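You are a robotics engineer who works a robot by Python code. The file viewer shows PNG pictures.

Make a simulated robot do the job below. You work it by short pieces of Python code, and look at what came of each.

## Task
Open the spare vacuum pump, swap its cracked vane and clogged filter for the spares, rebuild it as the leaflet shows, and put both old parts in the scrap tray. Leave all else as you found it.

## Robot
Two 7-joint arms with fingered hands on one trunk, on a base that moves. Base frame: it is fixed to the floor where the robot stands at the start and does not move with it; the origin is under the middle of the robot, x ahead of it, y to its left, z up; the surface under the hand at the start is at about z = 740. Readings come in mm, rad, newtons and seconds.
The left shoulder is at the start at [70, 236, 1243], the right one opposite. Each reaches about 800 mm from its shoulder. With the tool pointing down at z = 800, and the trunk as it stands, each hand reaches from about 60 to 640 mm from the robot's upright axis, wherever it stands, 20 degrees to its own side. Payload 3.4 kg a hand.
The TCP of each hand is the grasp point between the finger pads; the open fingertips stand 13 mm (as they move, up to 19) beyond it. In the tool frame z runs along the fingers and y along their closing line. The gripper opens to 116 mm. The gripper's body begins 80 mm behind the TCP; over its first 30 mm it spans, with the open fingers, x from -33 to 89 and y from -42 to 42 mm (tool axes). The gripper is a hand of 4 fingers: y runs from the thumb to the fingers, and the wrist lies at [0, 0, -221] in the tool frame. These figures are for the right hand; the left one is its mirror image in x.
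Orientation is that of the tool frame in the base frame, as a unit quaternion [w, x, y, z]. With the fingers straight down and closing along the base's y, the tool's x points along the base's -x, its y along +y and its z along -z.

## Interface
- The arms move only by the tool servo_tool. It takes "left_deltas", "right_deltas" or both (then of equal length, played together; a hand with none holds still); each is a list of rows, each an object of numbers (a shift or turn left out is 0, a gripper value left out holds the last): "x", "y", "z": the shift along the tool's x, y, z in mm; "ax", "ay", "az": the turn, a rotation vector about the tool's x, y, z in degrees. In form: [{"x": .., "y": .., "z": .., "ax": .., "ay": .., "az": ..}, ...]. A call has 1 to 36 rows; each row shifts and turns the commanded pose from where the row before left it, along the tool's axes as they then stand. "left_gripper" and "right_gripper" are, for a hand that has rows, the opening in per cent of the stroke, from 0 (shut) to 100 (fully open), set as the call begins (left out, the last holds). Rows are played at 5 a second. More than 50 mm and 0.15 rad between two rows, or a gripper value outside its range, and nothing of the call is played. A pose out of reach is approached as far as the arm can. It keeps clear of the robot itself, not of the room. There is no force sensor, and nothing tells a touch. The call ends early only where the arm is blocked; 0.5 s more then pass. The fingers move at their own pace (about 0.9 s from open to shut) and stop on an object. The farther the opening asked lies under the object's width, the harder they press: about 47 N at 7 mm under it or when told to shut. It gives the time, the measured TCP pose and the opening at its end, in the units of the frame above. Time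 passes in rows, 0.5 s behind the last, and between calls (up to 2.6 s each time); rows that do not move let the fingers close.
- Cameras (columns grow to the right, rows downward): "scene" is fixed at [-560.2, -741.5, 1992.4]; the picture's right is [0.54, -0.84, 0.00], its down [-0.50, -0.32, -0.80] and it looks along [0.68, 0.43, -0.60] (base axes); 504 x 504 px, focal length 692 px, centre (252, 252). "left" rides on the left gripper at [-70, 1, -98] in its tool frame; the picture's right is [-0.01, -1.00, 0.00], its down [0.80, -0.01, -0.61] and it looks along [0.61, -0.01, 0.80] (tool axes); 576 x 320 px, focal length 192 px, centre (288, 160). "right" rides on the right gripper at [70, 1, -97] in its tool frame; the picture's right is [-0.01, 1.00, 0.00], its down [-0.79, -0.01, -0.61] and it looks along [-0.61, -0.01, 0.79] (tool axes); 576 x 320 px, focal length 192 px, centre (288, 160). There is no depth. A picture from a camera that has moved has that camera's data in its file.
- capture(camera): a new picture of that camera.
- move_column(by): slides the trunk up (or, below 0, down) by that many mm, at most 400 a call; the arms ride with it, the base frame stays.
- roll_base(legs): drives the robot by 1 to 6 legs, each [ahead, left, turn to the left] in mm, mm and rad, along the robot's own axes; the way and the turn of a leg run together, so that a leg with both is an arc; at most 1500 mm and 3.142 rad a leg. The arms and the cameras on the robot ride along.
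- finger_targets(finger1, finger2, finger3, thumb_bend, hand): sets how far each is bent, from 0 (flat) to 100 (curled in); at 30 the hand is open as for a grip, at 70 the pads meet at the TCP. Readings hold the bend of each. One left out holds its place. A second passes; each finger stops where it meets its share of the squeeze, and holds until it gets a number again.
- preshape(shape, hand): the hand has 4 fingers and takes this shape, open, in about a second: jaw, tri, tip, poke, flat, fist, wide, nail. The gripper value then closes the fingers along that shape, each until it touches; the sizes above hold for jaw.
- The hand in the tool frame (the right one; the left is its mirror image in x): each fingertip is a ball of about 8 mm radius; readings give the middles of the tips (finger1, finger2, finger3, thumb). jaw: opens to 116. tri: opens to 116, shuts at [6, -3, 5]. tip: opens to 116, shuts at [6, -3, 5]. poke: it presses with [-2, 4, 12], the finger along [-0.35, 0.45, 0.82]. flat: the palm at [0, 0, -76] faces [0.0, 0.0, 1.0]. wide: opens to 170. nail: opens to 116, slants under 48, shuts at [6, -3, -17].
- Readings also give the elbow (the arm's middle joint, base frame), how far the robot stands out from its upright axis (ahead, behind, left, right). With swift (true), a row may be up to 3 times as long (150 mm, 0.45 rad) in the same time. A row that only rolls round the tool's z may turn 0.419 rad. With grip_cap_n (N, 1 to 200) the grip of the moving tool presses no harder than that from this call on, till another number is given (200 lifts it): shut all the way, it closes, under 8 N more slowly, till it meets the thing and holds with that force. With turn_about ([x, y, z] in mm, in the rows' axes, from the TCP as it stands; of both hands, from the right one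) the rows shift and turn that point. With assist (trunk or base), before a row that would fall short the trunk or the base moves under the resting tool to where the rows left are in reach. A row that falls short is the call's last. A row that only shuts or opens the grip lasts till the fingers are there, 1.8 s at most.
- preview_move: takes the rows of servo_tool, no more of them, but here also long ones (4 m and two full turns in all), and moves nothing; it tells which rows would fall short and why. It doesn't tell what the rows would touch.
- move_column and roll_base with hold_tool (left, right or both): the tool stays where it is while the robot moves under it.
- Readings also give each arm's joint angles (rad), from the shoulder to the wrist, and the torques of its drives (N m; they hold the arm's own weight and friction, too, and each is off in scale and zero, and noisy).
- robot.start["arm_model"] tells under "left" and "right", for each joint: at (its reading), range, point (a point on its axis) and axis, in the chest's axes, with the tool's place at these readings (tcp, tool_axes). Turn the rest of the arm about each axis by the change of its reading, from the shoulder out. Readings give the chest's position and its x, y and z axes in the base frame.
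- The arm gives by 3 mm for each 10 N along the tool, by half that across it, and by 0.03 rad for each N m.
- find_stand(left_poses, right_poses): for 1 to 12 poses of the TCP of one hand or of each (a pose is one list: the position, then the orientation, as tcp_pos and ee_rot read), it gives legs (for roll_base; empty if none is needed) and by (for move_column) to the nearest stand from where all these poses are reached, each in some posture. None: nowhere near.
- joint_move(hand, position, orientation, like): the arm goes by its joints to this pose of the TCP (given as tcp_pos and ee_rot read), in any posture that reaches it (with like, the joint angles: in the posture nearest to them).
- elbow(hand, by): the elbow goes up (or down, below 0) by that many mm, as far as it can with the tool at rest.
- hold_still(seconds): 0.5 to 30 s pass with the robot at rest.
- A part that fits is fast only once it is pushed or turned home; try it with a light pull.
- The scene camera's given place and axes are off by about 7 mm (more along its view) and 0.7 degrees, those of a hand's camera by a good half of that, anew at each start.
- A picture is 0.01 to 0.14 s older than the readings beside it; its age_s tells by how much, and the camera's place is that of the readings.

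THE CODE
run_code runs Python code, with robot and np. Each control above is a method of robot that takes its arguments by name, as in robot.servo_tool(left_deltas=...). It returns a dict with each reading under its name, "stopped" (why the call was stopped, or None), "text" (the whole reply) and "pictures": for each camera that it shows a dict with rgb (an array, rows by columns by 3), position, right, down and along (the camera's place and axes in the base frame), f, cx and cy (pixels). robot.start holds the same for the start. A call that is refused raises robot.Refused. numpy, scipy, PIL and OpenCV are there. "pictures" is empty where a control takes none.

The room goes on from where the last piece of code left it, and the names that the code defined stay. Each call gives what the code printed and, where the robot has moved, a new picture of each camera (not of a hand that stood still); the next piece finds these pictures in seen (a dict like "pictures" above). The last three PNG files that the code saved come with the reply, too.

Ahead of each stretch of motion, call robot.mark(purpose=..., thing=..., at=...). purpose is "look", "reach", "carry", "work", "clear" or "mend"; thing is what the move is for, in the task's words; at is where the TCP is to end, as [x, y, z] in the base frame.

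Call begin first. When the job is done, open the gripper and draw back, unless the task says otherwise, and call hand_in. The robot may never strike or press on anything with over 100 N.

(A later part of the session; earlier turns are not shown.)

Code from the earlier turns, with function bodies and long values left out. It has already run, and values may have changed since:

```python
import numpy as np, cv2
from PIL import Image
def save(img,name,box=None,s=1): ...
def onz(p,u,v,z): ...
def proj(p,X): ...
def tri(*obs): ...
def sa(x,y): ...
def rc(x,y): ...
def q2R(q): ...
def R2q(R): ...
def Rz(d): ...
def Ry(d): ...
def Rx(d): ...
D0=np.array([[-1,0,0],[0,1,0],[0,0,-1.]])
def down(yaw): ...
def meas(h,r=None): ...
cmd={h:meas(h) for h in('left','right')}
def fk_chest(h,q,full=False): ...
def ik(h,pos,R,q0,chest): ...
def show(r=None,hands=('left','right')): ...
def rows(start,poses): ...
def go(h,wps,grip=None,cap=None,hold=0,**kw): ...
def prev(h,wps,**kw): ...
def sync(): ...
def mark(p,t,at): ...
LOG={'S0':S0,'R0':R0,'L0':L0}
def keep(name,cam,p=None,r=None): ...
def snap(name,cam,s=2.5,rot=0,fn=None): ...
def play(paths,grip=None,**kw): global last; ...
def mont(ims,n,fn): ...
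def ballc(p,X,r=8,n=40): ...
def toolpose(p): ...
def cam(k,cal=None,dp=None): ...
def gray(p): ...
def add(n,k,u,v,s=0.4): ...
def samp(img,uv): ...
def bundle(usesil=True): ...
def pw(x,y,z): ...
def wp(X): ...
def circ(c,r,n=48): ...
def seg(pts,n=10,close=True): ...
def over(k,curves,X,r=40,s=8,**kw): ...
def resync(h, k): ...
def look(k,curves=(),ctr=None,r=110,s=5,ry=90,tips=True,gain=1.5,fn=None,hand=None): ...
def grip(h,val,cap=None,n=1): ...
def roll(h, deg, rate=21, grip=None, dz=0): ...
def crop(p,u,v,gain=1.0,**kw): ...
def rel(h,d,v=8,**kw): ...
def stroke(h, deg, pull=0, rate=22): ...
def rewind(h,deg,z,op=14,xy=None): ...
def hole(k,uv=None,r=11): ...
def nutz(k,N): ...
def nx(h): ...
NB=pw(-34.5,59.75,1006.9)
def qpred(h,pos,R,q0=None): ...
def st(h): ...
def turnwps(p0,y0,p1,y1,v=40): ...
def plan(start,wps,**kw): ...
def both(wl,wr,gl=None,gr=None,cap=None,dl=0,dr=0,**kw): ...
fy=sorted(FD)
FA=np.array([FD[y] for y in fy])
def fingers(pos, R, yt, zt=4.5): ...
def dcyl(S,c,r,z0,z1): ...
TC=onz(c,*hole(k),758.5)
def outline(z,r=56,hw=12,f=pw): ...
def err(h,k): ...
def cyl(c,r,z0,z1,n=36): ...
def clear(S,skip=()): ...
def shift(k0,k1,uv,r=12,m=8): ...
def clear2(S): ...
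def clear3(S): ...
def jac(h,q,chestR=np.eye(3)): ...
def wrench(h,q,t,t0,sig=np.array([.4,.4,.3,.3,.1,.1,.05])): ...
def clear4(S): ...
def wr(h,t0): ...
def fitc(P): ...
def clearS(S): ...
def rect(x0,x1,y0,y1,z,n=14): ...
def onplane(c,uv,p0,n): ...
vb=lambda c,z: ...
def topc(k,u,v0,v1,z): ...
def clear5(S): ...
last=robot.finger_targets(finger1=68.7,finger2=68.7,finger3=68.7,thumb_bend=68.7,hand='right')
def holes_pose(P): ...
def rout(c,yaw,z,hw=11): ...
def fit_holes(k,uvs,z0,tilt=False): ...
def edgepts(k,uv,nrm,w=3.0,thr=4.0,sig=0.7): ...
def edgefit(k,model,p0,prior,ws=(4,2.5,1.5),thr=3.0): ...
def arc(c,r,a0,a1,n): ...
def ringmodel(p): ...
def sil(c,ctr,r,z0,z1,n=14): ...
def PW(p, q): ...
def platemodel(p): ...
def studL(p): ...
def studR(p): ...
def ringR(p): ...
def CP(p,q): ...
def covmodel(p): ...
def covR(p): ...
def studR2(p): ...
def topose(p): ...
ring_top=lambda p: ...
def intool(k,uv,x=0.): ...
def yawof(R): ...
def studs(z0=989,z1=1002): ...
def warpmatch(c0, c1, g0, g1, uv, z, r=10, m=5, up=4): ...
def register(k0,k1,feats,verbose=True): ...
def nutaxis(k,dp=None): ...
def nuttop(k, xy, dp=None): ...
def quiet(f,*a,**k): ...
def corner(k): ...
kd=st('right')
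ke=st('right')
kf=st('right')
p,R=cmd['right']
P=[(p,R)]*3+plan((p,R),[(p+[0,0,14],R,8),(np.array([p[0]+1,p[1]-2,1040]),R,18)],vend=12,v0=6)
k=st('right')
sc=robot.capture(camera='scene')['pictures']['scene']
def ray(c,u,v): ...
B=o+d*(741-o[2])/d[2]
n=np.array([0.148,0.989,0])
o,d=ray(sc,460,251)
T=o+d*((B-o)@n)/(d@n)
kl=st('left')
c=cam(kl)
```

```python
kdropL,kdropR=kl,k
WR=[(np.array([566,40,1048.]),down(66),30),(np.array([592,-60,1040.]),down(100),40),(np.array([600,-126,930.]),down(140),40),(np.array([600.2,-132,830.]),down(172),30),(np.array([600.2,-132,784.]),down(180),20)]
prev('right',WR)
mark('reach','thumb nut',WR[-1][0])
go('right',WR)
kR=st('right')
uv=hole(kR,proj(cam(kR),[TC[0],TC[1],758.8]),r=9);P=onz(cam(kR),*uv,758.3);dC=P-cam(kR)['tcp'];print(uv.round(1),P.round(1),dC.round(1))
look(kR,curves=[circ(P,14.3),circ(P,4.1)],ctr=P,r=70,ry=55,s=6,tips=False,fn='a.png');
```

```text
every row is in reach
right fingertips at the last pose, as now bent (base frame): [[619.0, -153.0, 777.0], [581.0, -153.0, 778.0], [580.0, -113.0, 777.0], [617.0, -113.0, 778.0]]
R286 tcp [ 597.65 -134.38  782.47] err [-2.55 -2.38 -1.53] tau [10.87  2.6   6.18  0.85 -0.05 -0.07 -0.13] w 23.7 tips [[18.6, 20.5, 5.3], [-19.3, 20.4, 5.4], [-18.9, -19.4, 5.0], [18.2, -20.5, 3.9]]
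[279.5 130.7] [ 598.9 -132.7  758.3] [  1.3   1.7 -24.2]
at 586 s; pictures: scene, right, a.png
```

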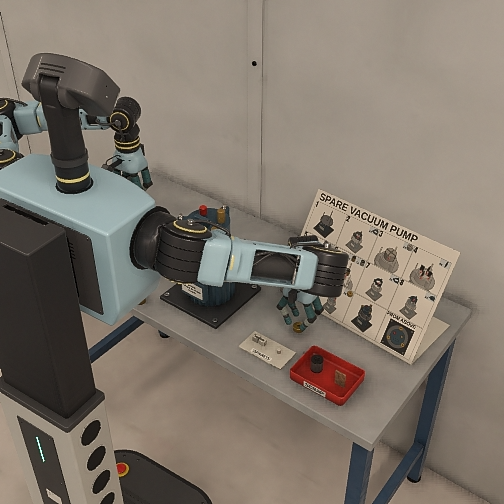

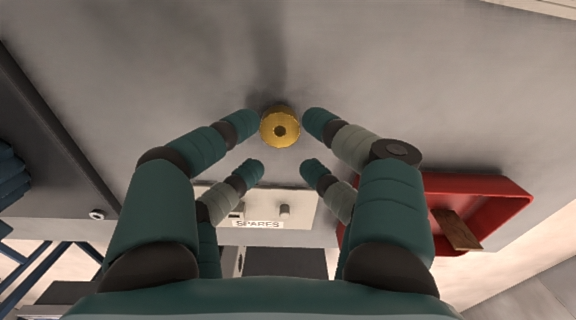

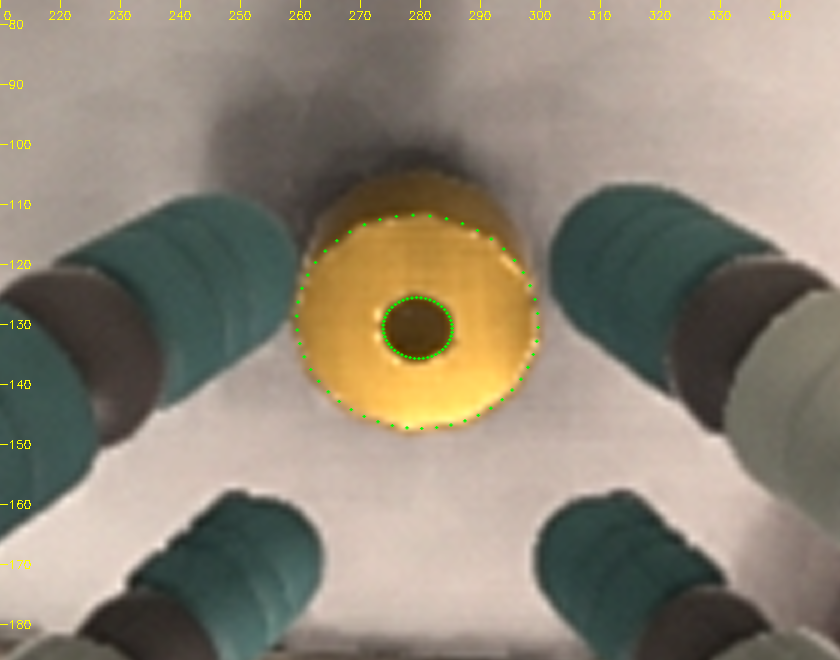

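```python
pr=cmd['right'][0]+[1.1,1.6,-24.4]
mark('reach','thumb nut',pr)
go('right',[(pr,cmd['right'][1],10)],vend=4)
k1=st('right');uv=hole(k1);print(uv.round(1),intool(k1,uv).round(1))
t=intool(k1,uv)
if abs(t[1])<2 and abs(t[2])<3:
    last=robot.finger_targets(finger1=70.3,finger2=70.3,finger3=70.3,thumb_bend=70.3,hand='right')
    k2=st('right');uv=hole(k2);print(uv.round(1),intool(k2,uv).round(1),last['right_bend'])
    mont([look(k,ctr=cam(k)['tcp'],r=70,ry=55,s=6,tips=False) for k in (k1,k2)],2,'a.png')
```

```text
R287 tcp [ 600.3  -132.14  757.91] err [-1.   -1.74 -1.69] tau [11.15  3.07  5.93  0.93 -0.09 -0.08 -0.13] w 23.7 tips [[18.6, 20.5, 5.3], [-19.3, 20.4, 5.4], [-18.9, -19.4, 5.0], [18.2, -20.5, 3.9]]
[281.2 152.6] [ 0.   0.  -0.8]
R288 tcp [ 600.4  -132.42  759.  ] err [-0.9  -2.02 -0.6 ] tau [11.43  2.68  5.91  0.42 -0.07 -0.06 -0.15] w 2.1 tips [[18.8, 10.6, 5.0], [-18.4, 12.7, 6.1], [-19.5, -9.9, 5.3], [18.8, -7.0, 5.2]]
[283.  152.1] [ 0.   1.2 -0.3] [68.0, 66.0, 68.0, 70.0]
at 589 s; pictures: scene, right, a.png
```

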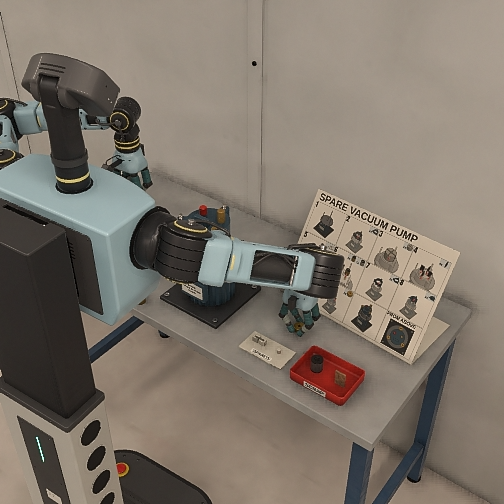

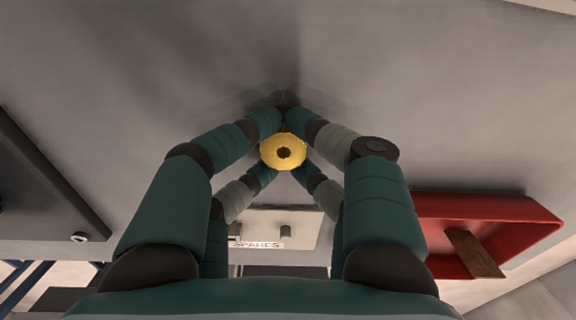

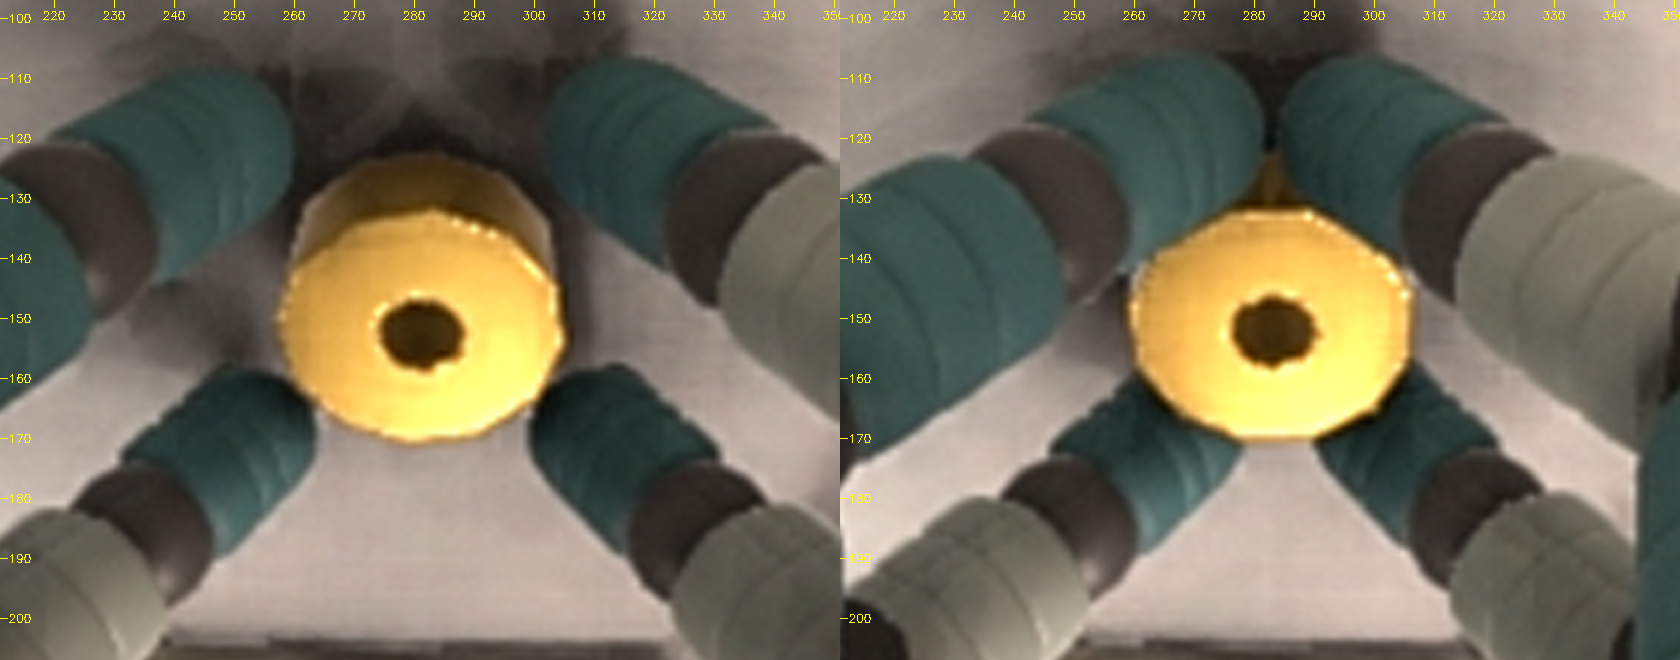

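```python
p,R=cmd['right']
mark('carry','thumb nut',[659.4,136.4,1030])
go('right',[(p+[0,0,16],R,8)],vend=8,v0=5)
k3=st('right');t3=intool(k3,hole(k3));print(t3.round(1))
if abs(t3[2]+0.3)<1.5:
    WR=[(np.array([604,-115,940.]),down(222),40),(np.array([640,10,1050.]),down(275),40),(np.array([657,124,1053.]),down(309),30),(np.array([659.4,136.4,1040.]),down(313),12),(np.array([659.4,136.4,1030.]),down(313),8)]
    go('right',WR,vend=4)
    k4=st('right');print(intool(k4,hole(k4)).round(1))
    mont([look(k,curves=studs(),r=160,ry=130,s=3,tips=False) for k in (k4,'R53')],2,'a.png')
```

```text
R289 tcp [ 599.78 -132.4   774.42] err [-1.52 -2.   -1.18] tau [11.8   2.08  6.36  0.32 -0.04  0.03 -0.15] w 2.0 tips [[18.6, 8.6, 5.8], [-19.1, 13.3, 7.1], [-18.8, -9.3, 4.4], [19.0, -7.8, 5.1]]
[0.  1.6 0. ]
R290 tcp [ 658.74  136.43 1027.64] err [-0.66  0.03 -2.36] tau [14.59  1.26  6.71 -0.22  0.02  0.02 -0.19] w 2.1 tips [[18.3, 8.2, 3.8], [-19.4, 11.4, 7.1], [-20.1, -10.0, 5.9], [17.9, -9.3, 4.7]]
[ 0.   0.3 -0.4]
at 596 s; pictures: scene, right, a.png
```

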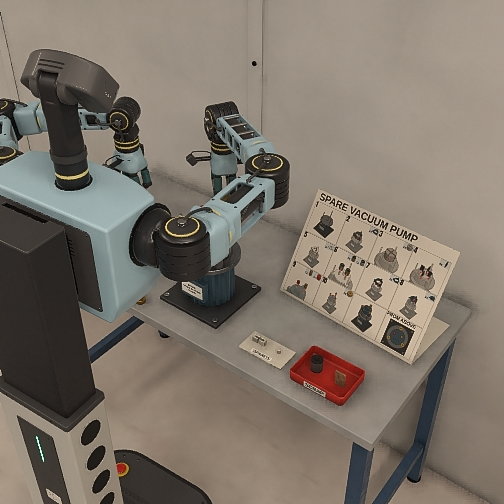

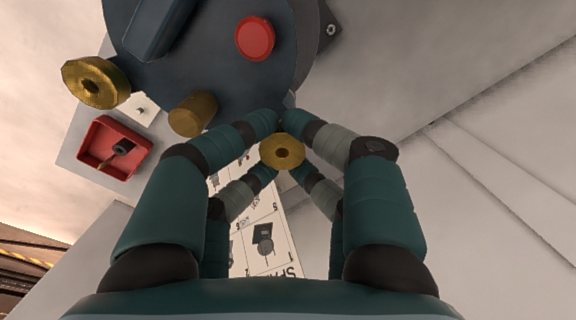

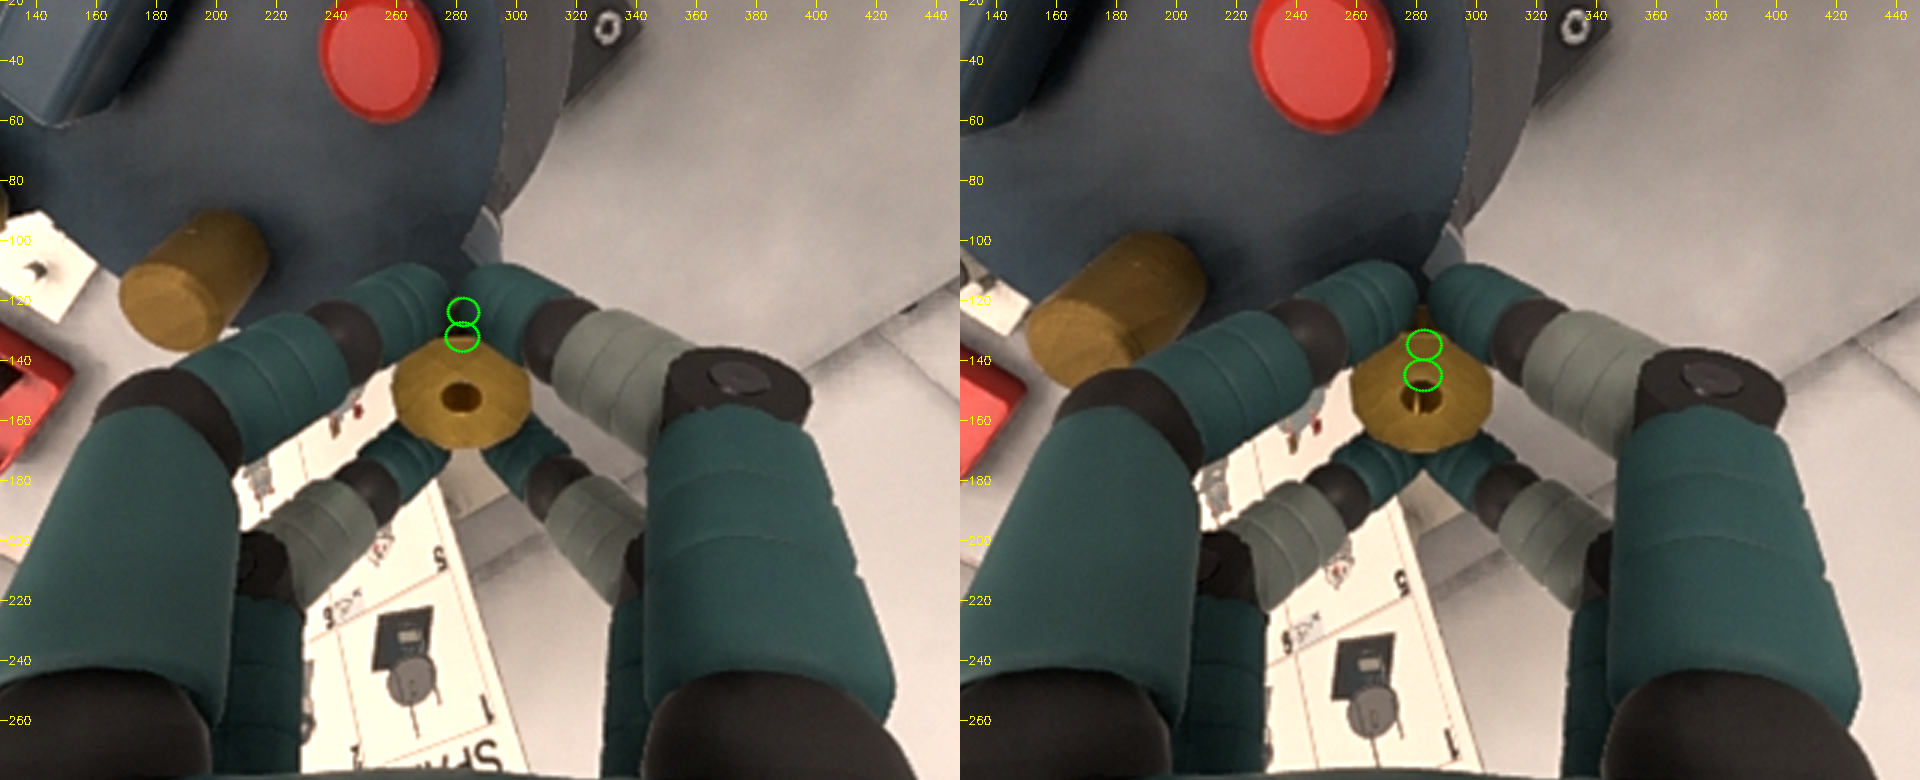

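```python
FC_=[(333,29,752,8),(248,52,1007,13),(232,38,1007,10),(266,38,1007,10),(160,135,1021,12),(198,104,992,10),(292,98,945,6),(143,126,742,6),(142,150,770,7),(150,56,1005,9)]
dp=register('R53',k4,FC_)
n0=nutaxis('R53');n1=nutaxis(k4,dp);print(n0.round(2),n1.round(2),(n0-n1).round(2))
for kk in ['R50','R51','R52','R54']:
    d=quiet(register,'R53',kk,FC_,False);print(kk,nutaxis(kk,d).round(2),intool(kk,hole(kk)).round(1))
```

```text
(333, 29, 752, 8) 0.95 [0.  0.5]
(248, 52, 1007, 13) 0.98 [0.75 2.25]
(232, 38, 1007, 10) 0.99 [0.75 2.5 ]
(266, 38, 1007, 10) 0.99 [0.   2.25]
(160, 135, 1021, 12) 0.49 [1. 4.]
(198, 104, 992, 10) 0.97 [0.   1.75]
(292, 98, 945, 6) 0.93 [0.25 1.5 ]
(143, 126, 742, 6) 0.98 [ 0.   -0.25]
(142, 150, 770, 7) 0.97 [0. 0.]
(150, 56, 1005, 9) 0.96 [-0.75  2.  ]
dp [-0.72  0.65 -1.21 -2.46 -0.54  2.12] res [ 0.4 -0.  -0.5  0.1 -0.5 -0.2  0.4  0.1 -0.  -0.  -0.  -0.2 -0.1  0.2 -0.1  0.   0.6  0. ]
[ 659.15  135.75 1009.7 ] [ 658.26  137.32 1026.84] [  0.88  -1.57 -17.14]
R50 [ 659.13  135.7  1006.83] [ 0.  -0.9  1.1]
R51 [ 658.91  136.05 1008.64] [ 0.  -0.7  0.9]
R52 [ 658.69  136.28 1009.72] [ 0.  -0.5  0.1]
R54 [ 659.01  135.99 1016.03] [ 0.  -1.2 -0.9]
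at 596 s; pictures: none, as the robot has not moved
```

```python
p,R=cmd['right'];xyC2=p[:2]+[0.6,-1.2]
mark('carry','thumb nut',[*xyC2,1011])
go('right',[(np.r_[xyC2,1024.5],R,3)],v0=3,vend=2)
k5=st('right');print(intool(k5,hole(k5)).round(1))
dp=register('R53',k5,FC_,False);n1=nutaxis(k5,dp);print(n1.round(2),(np.array([659.0,135.95])-n1[:2]).round(2))
FC54=[(int(round(q[0])),int(round(q[1])),f[2],f[3]) for f in FC_ for q in [proj(cam('R54'),onz(cam('R53'),f[0],f[1],f[2]))]]
dp=register('R54',k5,FC54,False);print((nutaxis('R54')-nutaxis(k5,dp)).round(2))
```

```text
R291 tcp [ 658.8   135.56 1022.05] err [-1.2   0.36 -2.45] tau [13.88  1.23  6.46  0.1  -0.06 -0.09 -0.17] w 2.1 tips [[18.3, 8.2, 3.8], [-19.4, 11.4, 7.1], [-20.1, -10.0, 5.9], [17.9, -9.3, 4.7]]
[ 0.   0.4 -0.4]
dp [-0.33  0.23 -0.77 -2.44 -0.61  3.06] res [-0.   0.1 -0.1  0.2 -0.4 -0.4  0.2 -0.2 -0.   0.2 -0.   0.1 -0.3 -0.2  0.2  0.1  0.3  0.1]
[ 658.75  136.05 1021.71] [ 0.25 -0.1 ]
dp [-0.46 -0.06 -2.31 -0.37 -3.2   2.98] res [-0.  -0.  -0.1  0.2 -0.6 -0.8  0.2  0.  -0.2  0.4  1.7 -0.1]
[ 0.15  0.15 -4.98]
at 596 s; pictures: scene, right
```

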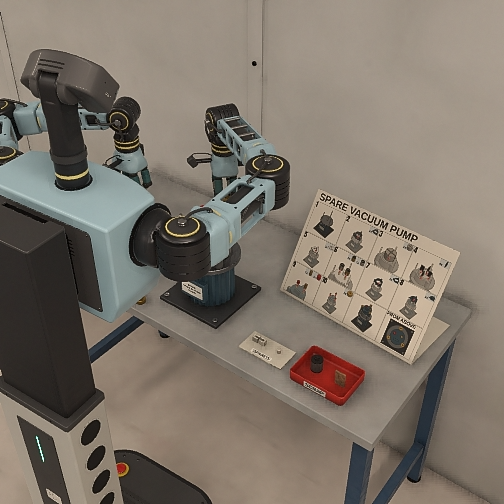

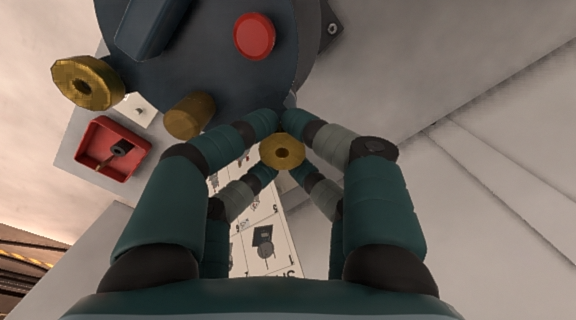

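```python
p,R=cmd['right'];tauC=np.array(last['right_joint torques']);xyC2=p[:2]+[0.25,0]
go('right',[(np.r_[xyC2,1011.8],R,2.5)],v0=2.5,vend=1.5)
k6=st('right');print(intool(k6,hole(k6)).round(1),wr('right',tauC))
dp=register('R53',k6,FC_,False);print(nuttop(k6,[659.0,135.95],dp).round(2),nuttop('R53',[659.0,135.95]).round(2))
mont([look(k,ctr=cam(k)['tcp'],r=70,ry=55,s=6,tips=False) for k in (k6,'R53')],2,'a.png')
```

```text
R292 tcp [ 657.96  135.74 1011.67] err [-2.29  0.54 -0.13] tau [12.69  2.49  4.78 -1.99 -0.95  0.16 -0.18] w 0.9 tips [[19.0, 9.0, 4.7], [-19.4, 11.4, 7.1], [-18.7, -7.9, 5.5], [19.4, -6.7, 5.1]]
[0.  1.1 0.1] [-3.37  2.61  4.    0.07 -0.09 -0.  ]
dp [-0.2   0.58 -0.76 -1.14 -3.    1.65] res [-0.  -0.  -0.3 -0.1 -0.1  0.1  0.6 -0.3 -1.1 -0.5  0.8  0.7 -0.1  0.  -0.3 -0.4  0.3  0.2  0.2  0.4]
[ 659.29  136.2  1009.21] [ 658.99  135.94 1010.06]
at 598 s; pictures: scene, right, a.png
```

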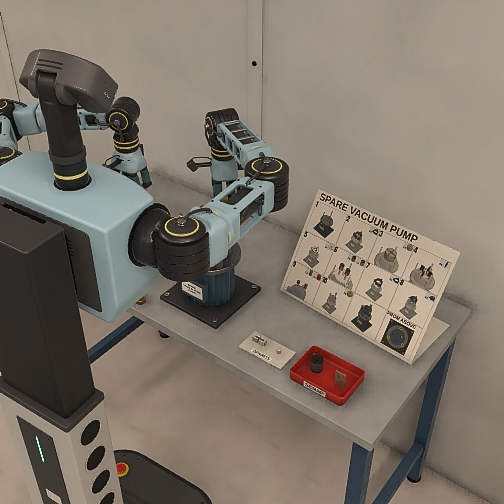

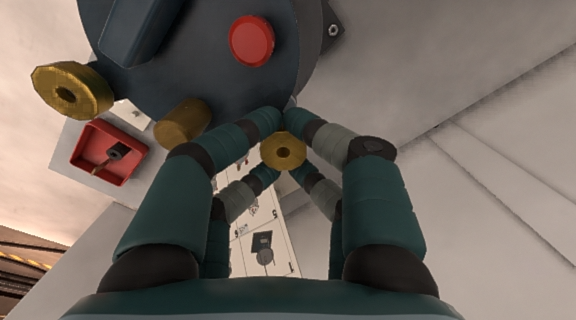

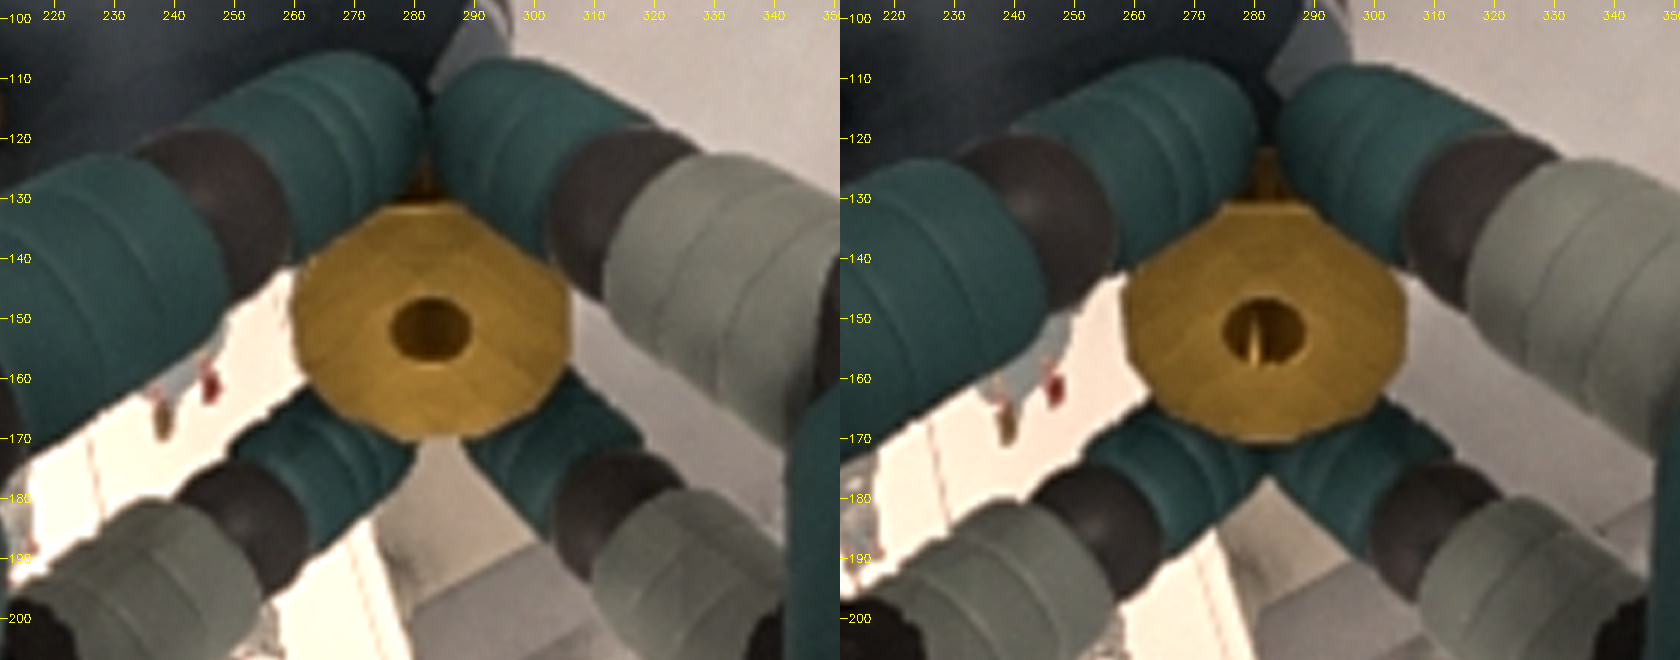

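```python
def stroke2(h,deg,d=(0,0,0),rate=22):
    p,R=cmd[h];n=int(np.ceil(abs(deg)/rate))+1;p=p+np.array(d,float)
    wts=np.ones(n);wts[0]=wts[-1]=.5;cum=np.cumsum(wts)/wts.sum();d0=np.sign(deg)*4
    return play({h:[(p,R@Rz(-d0))]+[(p,R@Rz(-(d0+(deg-d0)*a))) for a in cum]})
xyC=np.array([659.6,136.3])
mark('work','thumb nut',[*xyC,1007])
stroke2('right',-330,d=[*(xyC-cmd['right'][0][:2]),-0.3])
k=quiet(st,'right');print('after stroke',intool(k,hole(k)).round(1),last['right_joint torques'][-1])
rewind('right',330,1011.2,xy=xyC)
k7=st('right');dp=quiet(register,'R53',k7,FC_,False);print(nuttop(k7,[659.0,135.95],dp).round(2),intool(k7,hole(k7)).round(1))
mont([look(k_,ctr=cam(k_)['tcp'],r=70,ry=55,s=6,tips=False) for k_ in (k,k7)],2,'a.png')
```

```text
after stroke [ 0.   0.6 -0.5] -0.14
R294 tcp [ 658.54  135.23 1009.44] err [-1.06 -1.07 -1.76] tau [13.71  0.29  6.19 -0.53  0.02  0.06 -0.19] w 16.9 tips [[19.6, 16.4, 5.2], [-18.6, 16.7, 4.6], [-19.1, -16.5, 4.8], [19.0, -17.7, 3.9]]
[ 659.43  136.32 1008.94] [ 0.   1.3 -1.4]
at 607 s; pictures: scene, right, a.png
```

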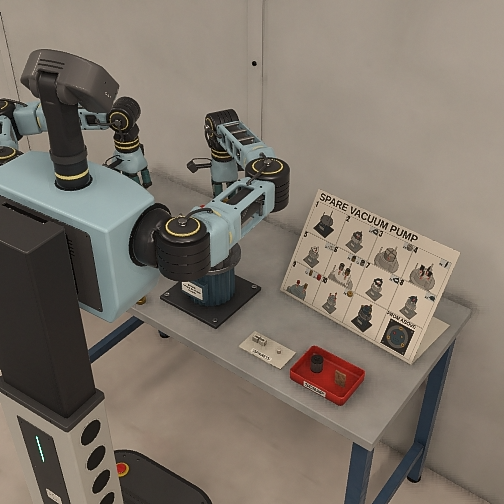

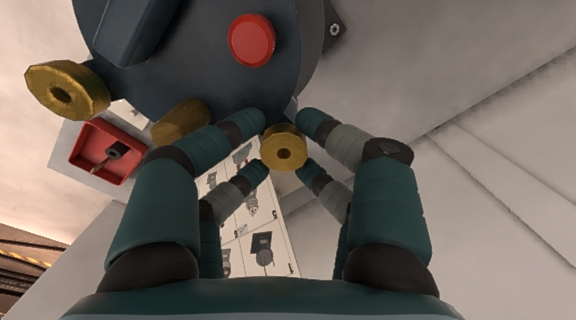

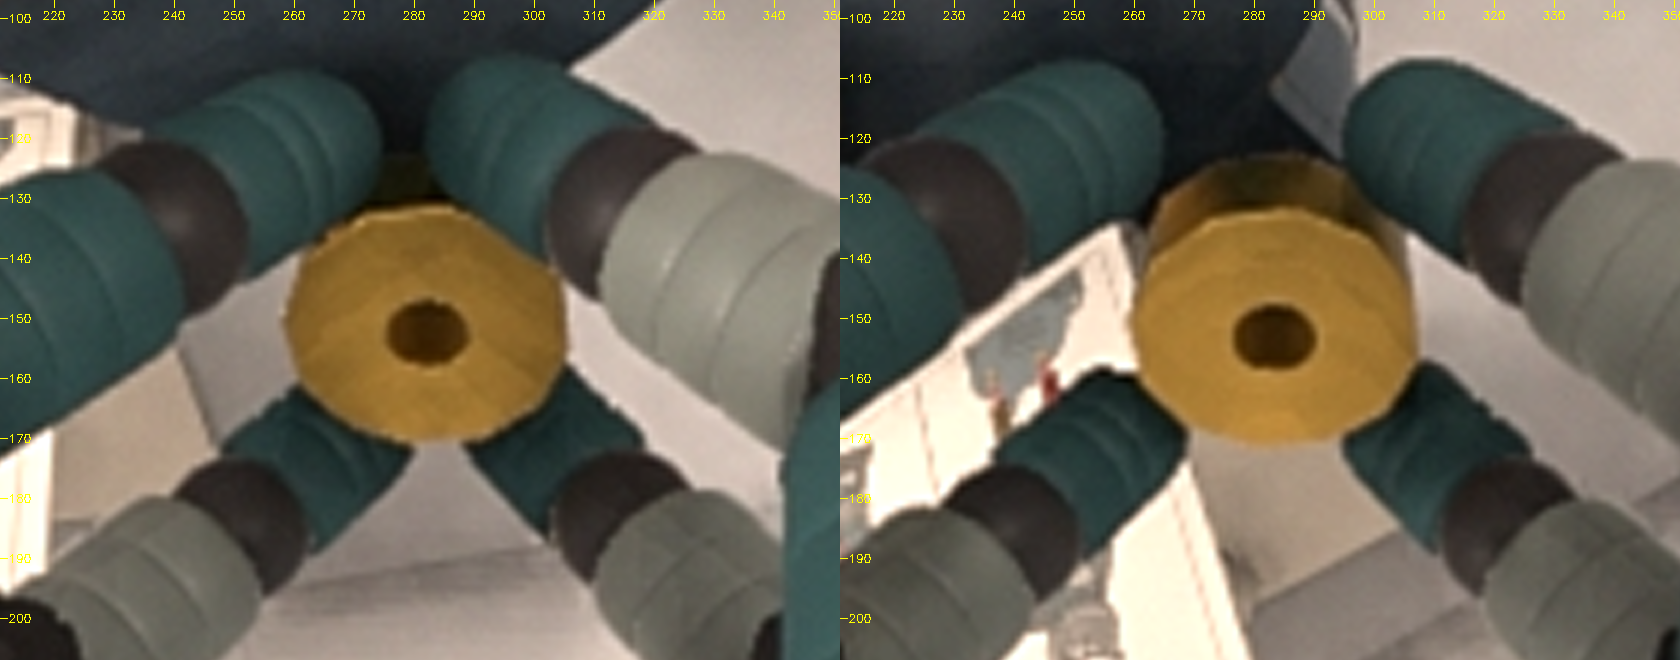

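```python
xyC=np.array([659.9,136.8]);ks=[]
for j in (2,3,4):
    grip('right',0,cap=8)
    stroke2('right',-330,d=[*(xyC-cmd['right'][0][:2]),-0.4])
    print(j,'twist',last['right_joint torques'][-1],'w',last['right_grip_width'])
    rewind('right',330,1011.3-0.92*(j-1),xy=xyC)
    k=quiet(st,'right');ks.append(k);print(k,nuttop(k,[659.0,135.95],quiet(register,'R53',k,FC_,False)).round(2),intool(k,hole(k)).round(1))
mont([look(k,ctr=cam(k)['tcp'],r=40,ry=40,s=6,tips=False) for k in ks+['R49']],4,'a.png')
```

```text
2 twist -0.09 w 1.3
R295 [ 659.36  136.25 1007.9 ] [ 0.  -0.1 -0.9]
3 twist -0.1 w 0.0
R296 [ 659.44  136.31 1006.77] [ 0.   0.4 -1.2]
4 twist -0.13 w 2.6
R297 [ 659.36  136.25 1005.7 ] [ 0.   1.1 -1.8]
at 639 s; pictures: scene, a.png
```

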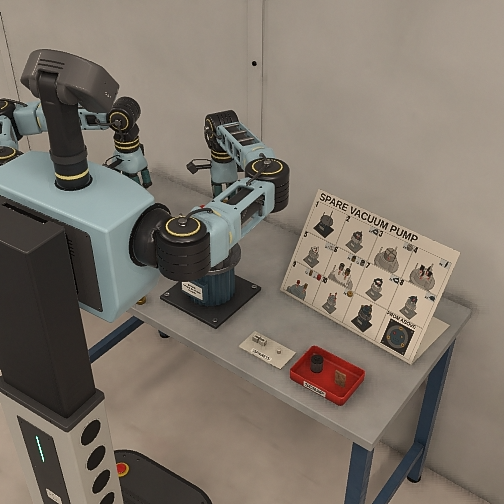

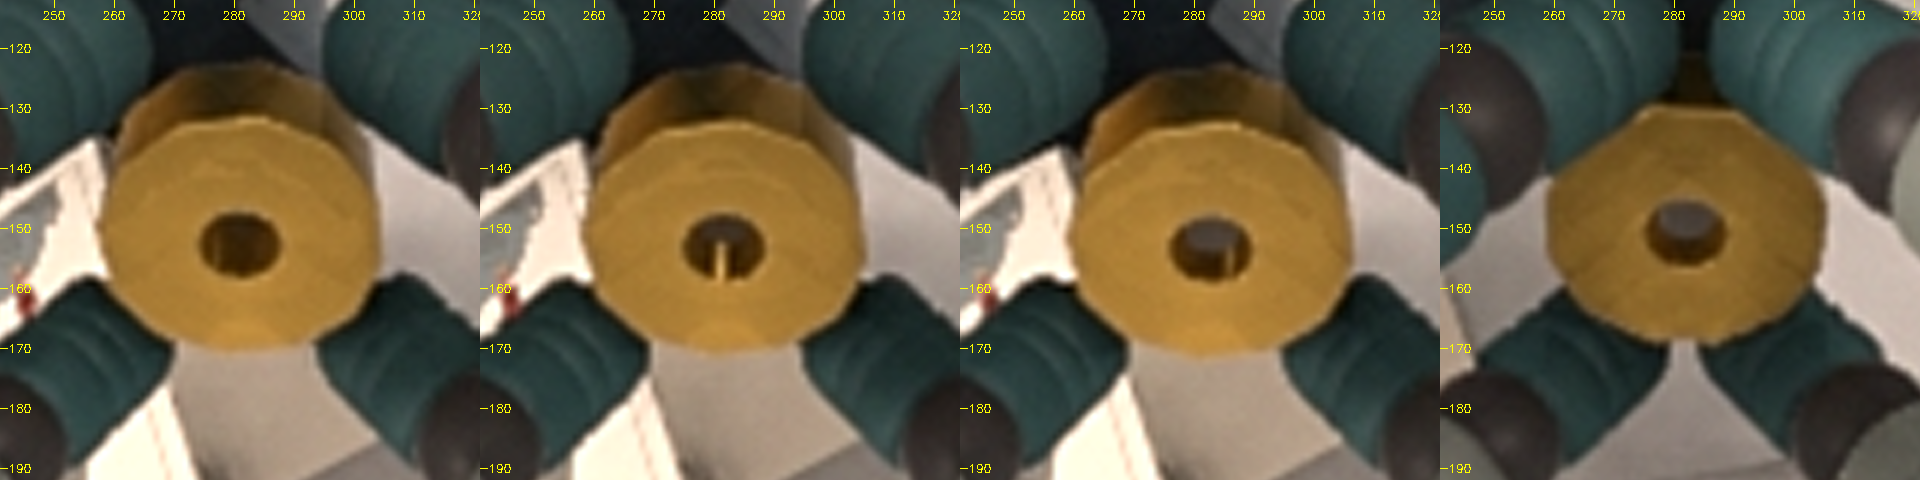

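```python
grip('right',0,cap=10)
stroke2('right',-200,d=[0,0,-0.3],rate=20);tot=200
tw=last['right_joint torques'][-1];print(tot,tw)
while tw<0.33 and tot<320:
    stp=25 if tw<0.05 else 14
    stroke('right',-stp,rate=9 if tw<0.05 else 7);tot+=stp
    tw=last['right_joint torques'][-1];print(tot,tw,last['right_fingertips'])
k=st('right')
look(k,ctr=cam(k)['tcp'],r=50,ry=45,s=8,tips=False,fn='a.png');
```

```text
200 -0.11
225 0.0 [[19.4, 1.8, 3.2], [-18.5, 3.6, 1.7], [-19.1, -2.0, 1.4], [19.3, -3.0, 2.0]]
250 0.05 [[19.3, 1.9, 1.9], [-18.9, 5.5, 3.2], [-19.0, -1.5, 1.6], [20.2, -5.0, 3.3]]
264 0.27 [[18.5, -1.1, 1.8], [-18.5, 6.2, 3.0], [-19.2, -0.1, 1.1], [20.1, -7.1, 4.3]]
278 0.47 [[19.1, -1.5, 0.7], [-18.7, 7.5, 3.9], [-19.1, 1.4, 0.8], [20.1, -7.1, 4.3]]
R298 tcp [ 658.86  136.41 1005.02] err [-1.04 -0.39 -3.22] tau [18.86  1.48 10.03 -0.67  0.25  0.55  0.47] w 0.0 tips [[19.1, -1.5, 0.7], [-18.7, 7.5, 3.9], [-19.1, 1.4, 0.8], [20.1, -7.1, 4.3]]
at 649 s; pictures: scene, right, a.png
```

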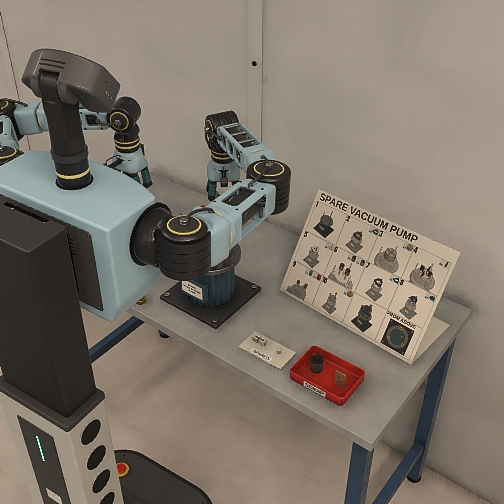

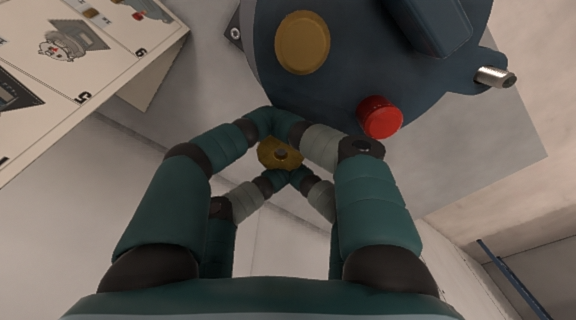

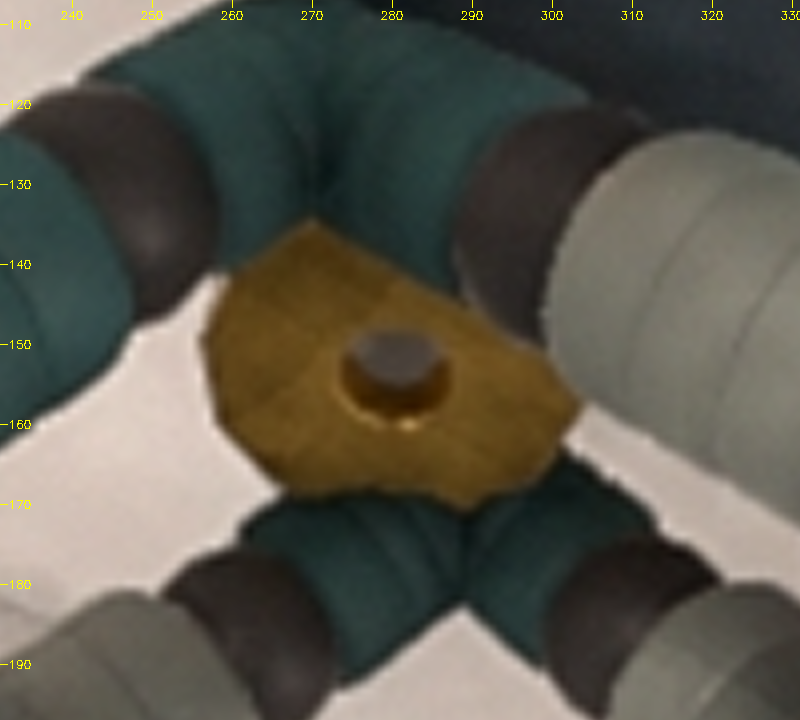

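```python
kl2=st('left')
cL,cR=cam(kl2),cam(kdropR)
a=look(kl2,ctr=onz(cL,270,25,755),r=24,ry=20,s=16,tips=False);b=look(kdropR,ctr=onz(cR,378,113,750),r=24,ry=20,s=16,tips=False)
mont([a,b],2,'a.png')
print(onz(cL,270.1,24.7,758.8),onz(cR,379.7,114.7,758.8),tri((cL,270.1,24.7),(cR,379.7,114.7)))
print('edge',onz(cL,300,1.7,741),onz(cL,540,25,741),onz(cR,382,80,741),onz(cR,404,138,741))
print(fy.round(1));print(FA.round(0).tolist())
```

```text
L299 tcp [ 515.28  315.07 1044.  ] err [ 0.28  3.07 -1.  ] tau [ 9.73  0.35  8.22  0.07  0.02  0.02 -0.01] w 0.0 tips [[-18.2, 4.8, 2.4], [18.5, 1.3, 3.0], [18.6, -5.9, 2.8], [-18.6, -2.9, 3.0]]
[463.26 286.95 758.8 ] [462.43 284.66 758.8 ] (array([ 476.71,  135.73, 1366.91]), [array([219.51, -55.67]), array([-209.01, -212.13])])
edge [433.83 334.83 741.  ] [462.33 744.61 741.  ] [428.06 229.11 741.  ] [438.58 390.03 741.  ]
Traceback (most recent call last):
  File "code203", line 7, in <module>
    print(fy.round(1));print(FA.round(0).tolist())
          ^^^^^^^^
AttributeError: 'list' object has no attribute 'round'. Did you mean: 'count'?
at 649 s; pictures: a.png
```

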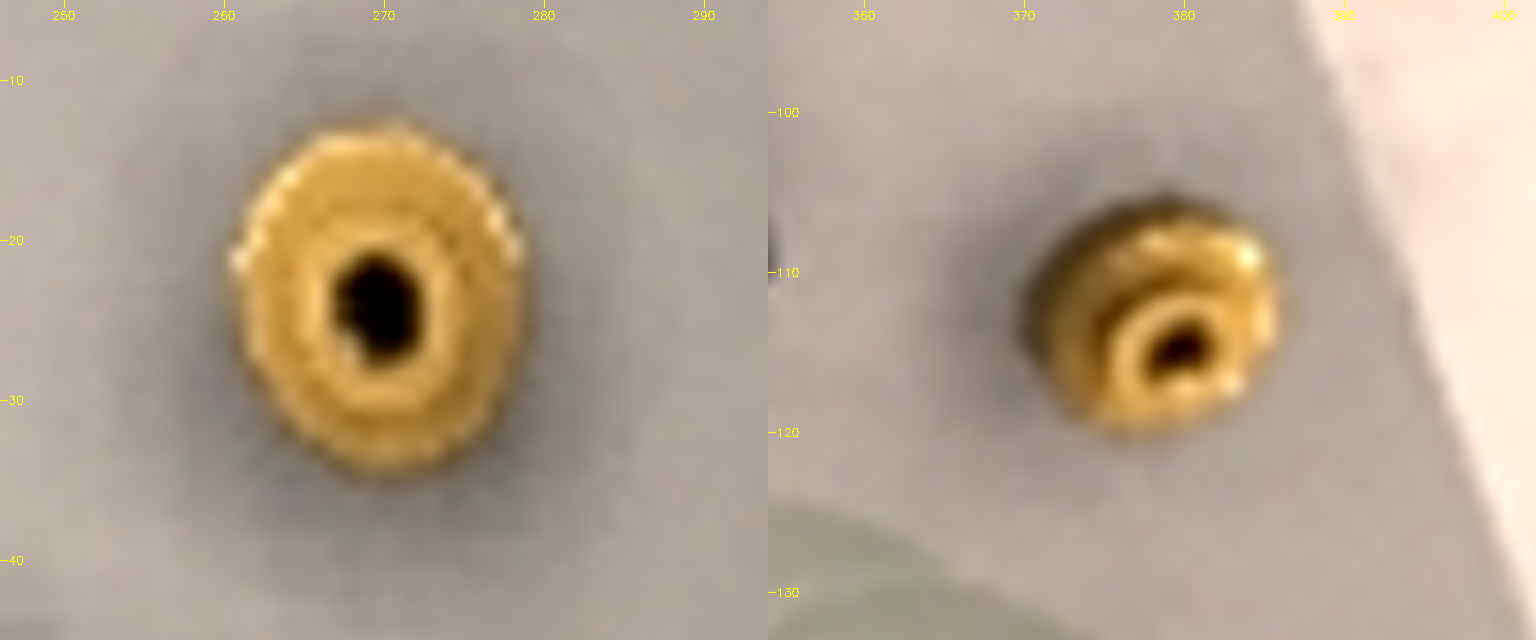

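```python
print(np.round(fy,1));print(np.round(FA,0).tolist())
NB0=np.array([462.8,286.0]);PT=np.array([-19,0,4.5])
def Rh(psi,th,ro): return Rz(psi)@Ry(-th)@Rz(ro)@D0
def pose(P,psi,th,ro,v=None):
    R=Rh(psi,th,ro);o=(np.array(P,float)-R@PT,R)
    return o+((v,) if v else ())
def seq(phi,psi1,psi2=-64):
    u=np.array([np.cos(np.radians(psi1)),np.sin(np.radians(psi1)),0]);w=np.array([np.cos(np.radians(psi2)),np.sin(np.radians(psi2)),0])
    P0=np.r_[NB0,750.];S=np.r_[NB[:2],0]
    return [pose(P0-15*u+[0,0,150],psi1,phi*.6,180),pose(P0-20*u+[0,0,35],psi1,phi,180),pose(P0,psi1,phi,180),pose(P0+[0,0,50],psi1,phi,180),
            pose([475,310,880],psi1+(psi2-psi1)*.33,phi+(180-2*phi)*.33,120),pose([490,315,960],psi1+(psi2-psi1)*.67,phi+(180-2*phi)*.67,60),pose(S-95*w+[0,0,1030],psi2,180-phi,0),pose(S+[0,0,1030],psi2,180-phi,0),pose(S+[0,0,1002],psi2,180-phi,0),pose(S-100*w+[0,0,1005],psi2,180-phi,0)]
for phi,psi1 in [(70,-20),(65,-20),(75,-20),(70,0),(70,-35)]:
    W=seq(phi,psi1);print('---',phi,psi1)
    r=robot.preview_move(left_deltas=rows(cmd['left'],W));print(r['text'][:500].split('left fingertips')[0])
    q=np.array(last['left_joint angles'])
    for i,(x,R) in enumerate(W):
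        q,e=qpred('left',x,R,q0=q)
        if i in(2,5,7): print(i,q.round(2),e)
```

```text
[ 8.7 16.5 26.9 65.2]
[[[9.0, 4.0], [19.0, -12.0], [36.0, -37.0]], [[16.0, 5.0], [27.0, -13.0], [42.0, -38.0]], [[27.0, 5.0], [35.0, -13.0], [46.0, -41.0]], [[65.0, 3.0], [60.0, -14.0], [52.0, -44.0]]]
--- 70 -20
left hand would fall short: row 1, 2, 3, 4, 5, 6, 7 (row 1: joint 4 at its end (1 is at the shoulder); short by 79.0 mm and 0.436 rad; another posture of the arm reaches the last pose; with assist the robot looks for a place from which the rows are in reach)

2 [-0.73 -0.37  0.25  1.78 -1.52  0.68 -0.5 ] 0.0
5 [-0.58 -0.14  0.44  1.97 -1.29  1.35 -2.3 ] 0.0
7 [-0.14 -0.34  0.35  1.89 -1.57  1.53 -2.98] 47.7
--- 65 -20
left hand would fall short: row 1, 2, 3, 4, 5, 6, 7 (row 1: joint 4 at its end (1 is at the shoulder); short by 75.0 mm and 0.401 rad; another posture of the arm reaches the last pose; with assist the robot looks for a place from which the rows are in reach)

2 [-0.74  0.31 -0.25  1.85 -2.84 -0.07  1.34] 0.0
5 [-0.61  1.06 -0.37  1.95 -2.84 -0.8  -0.27] 0.0
7 [ 0.25  0.83 -0.99  1.67 -2.84 -0.91 -1.14] 0.0
--- 75 -20
left hand would fall short: row 1, 2, 3, 4, 5, 6, 7 (row 1: joint 4 at its end (1 is at the shoulder); short by 83.0 mm and 0.506 rad; another posture of the arm reaches the last pose; with assist the robot looks for a place from which the rows are in reach)

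2 [-0.7  -0.37  0.29  1.7  -1.35  0.76 -0.67] 0.0
5 [-0.59 -0.12  0.42  2.   -1.3   1.32 -2.28] 0.0
7 [-0.17 -0.25  0.27  1.92 -1.57  1.44 -2.98] 34.4
--- 70 0
left hand would fall short: row 1, 2, 3, 4, 5, 6, 7, 8, 9, 10 (row 1: joint 4, 7 at its end (1 is at the shoulder); short by 77.0 mm and 0.401 rad; another posture of the arm reaches the last pose; with assist the robot looks for a place from which the rows are in reach)

2 [ 0.87  1.01 -1.63  2.16 -2.84  1.06  2.98] 229.1
5 [ 0.07  1.32 -1.26  2.02 -2.18 -0.95 -0.83] 0.0
7 [ 0.4   0.94 -1.18  1.75 -2.68 -0.84 -1.24] 0.0
--- 70 -35
left hand would fall short: row 1, 2, 3, 4, 5, 6, 7 (row 1: joint 4 at its end (1 is at the shoulder); short by 76.0 mm and 0.506 rad; another posture of the arm reaches the last pose; with assist the robot looks for a place from which the rows are in reach)

2 [-0.55  0.69 -0.5   1.75 -2.8  -0.29  1.53] 0.0
5 [-0.53  1.15 -0.44  1.93 -2.84 -0.83 -0.22] 0.0
7 [ 0.26  0.9  -0.99  1.75 -2.84 -0.81 -1.13] 0.0
at 649 s; pictures: scene
```

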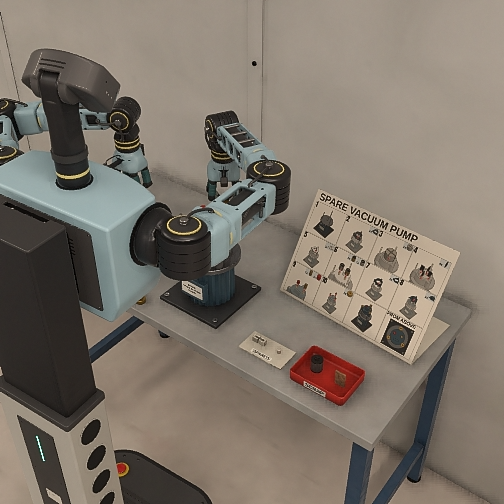

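```python
def seq(phi,psi1,psi2=-64,mid=((478,300,840),(490,312,930))):
    u=np.array([np.cos(np.radians(psi1)),np.sin(np.radians(psi1)),0]);w=np.array([np.cos(np.radians(psi2)),np.sin(np.radians(psi2)),0])
    P0=np.r_[NB0,750.];S=np.r_[NB[:2],0]
    return [pose([480,305,900],psi1*.6,phi*.15,180),pose(P0-10*u+[0,0,70],psi1,phi*.6,180),pose(P0-15*u+[0,0,28],psi1,phi,180),pose(P0,psi1,phi,180),pose(P0+[0,0,35],psi1,phi,180),
            pose(mid[0],psi1+(psi2-psi1)*.33,phi+(180-2*phi)*.33,120),pose(mid[1],psi1+(psi2-psi1)*.67,phi+(180-2*phi)*.67,60),pose(S-95*w+[0,0,1030],psi2,180-phi,0),pose(S+[0,0,1030],psi2,180-phi,0),pose(S+[0,0,1002],psi2,180-phi,0),pose(S-100*w+[0,0,1005],psi2,180-phi,0)]
for phi in (60,70,80):
  for psi1 in (0,-20,-35,-50,-64):
    W=seq(phi,psi1)
    r=robot.preview_move(left_deltas=rows(cmd['left'],W));print(phi,psi1,r['text'].split('left fingertips')[0][:190].strip())
```

```text
60 0 left hand would fall short: row 2, 3, 4, 5, 6, 7, 8 (row 2: joint 5, 7 at its end (1 is at the shoulder); short by 27.0 mm and 0.157 rad; another posture of the arm reaches the last pose; wi
60 -20 left hand would fall short: row 2, 3, 4, 5, 6, 7, 8 (row 2: joint 5 at its end (1 is at the shoulder); short by 22.0 mm and 0.122 rad; another posture of the arm reaches the last pose; with
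60 -35 left hand would fall short: row 2 (row 2: joint 5 at its end (1 is at the shoulder); short by 8.0 mm and 0.052 rad; another posture of the arm reaches the last pose; with assist the robot lo
60 -50 every row is in reach
60 -64 every row is in reach
70 0 left hand would fall short: row 2, 3, 4, 5, 6, 7, 8 (row 2: joint 5, 7 at its end (1 is at the shoulder); short by 37.0 mm and 0.244 rad; another posture of the arm reaches the last pose; wi
70 -20 left hand would fall short: row 2, 3, 4, 5, 6, 7, 8 (row 2: joint 5 at its end (1 is at the shoulder); short by 31.0 mm and 0.209 rad; another posture of the arm reaches the last pose; with
70 -35 every row is in reach
70 -50 every row is in reach
70 -64 every row is in reach
80 0 left hand would fall short: row 2, 3, 4, 5, 6, 7, 8 (row 2: joint 5, 7 at its end (1 is at the shoulder); short by 44.0 mm and 0.332 rad; another posture of the arm reaches the last pose; wi
80 -20 left hand would fall short: row 2, 3, 4, 5, 6, 7, 8 (row 2: joint 5 at its end (1 is at the shoulder); short by 39.0 mm and 0.314 rad; another posture of the arm reaches the last pose; with
80 -35 left hand would fall short: row 2 (row 2: joint 5 at its end (1 is at the shoulder); short by 31.0 mm and 0.262 rad; another posture of the arm reaches the last pose; with assist the robot l
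80 -50 every row is in reach
80 -64 every row is in reach
at 649 s; pictures: scene
```

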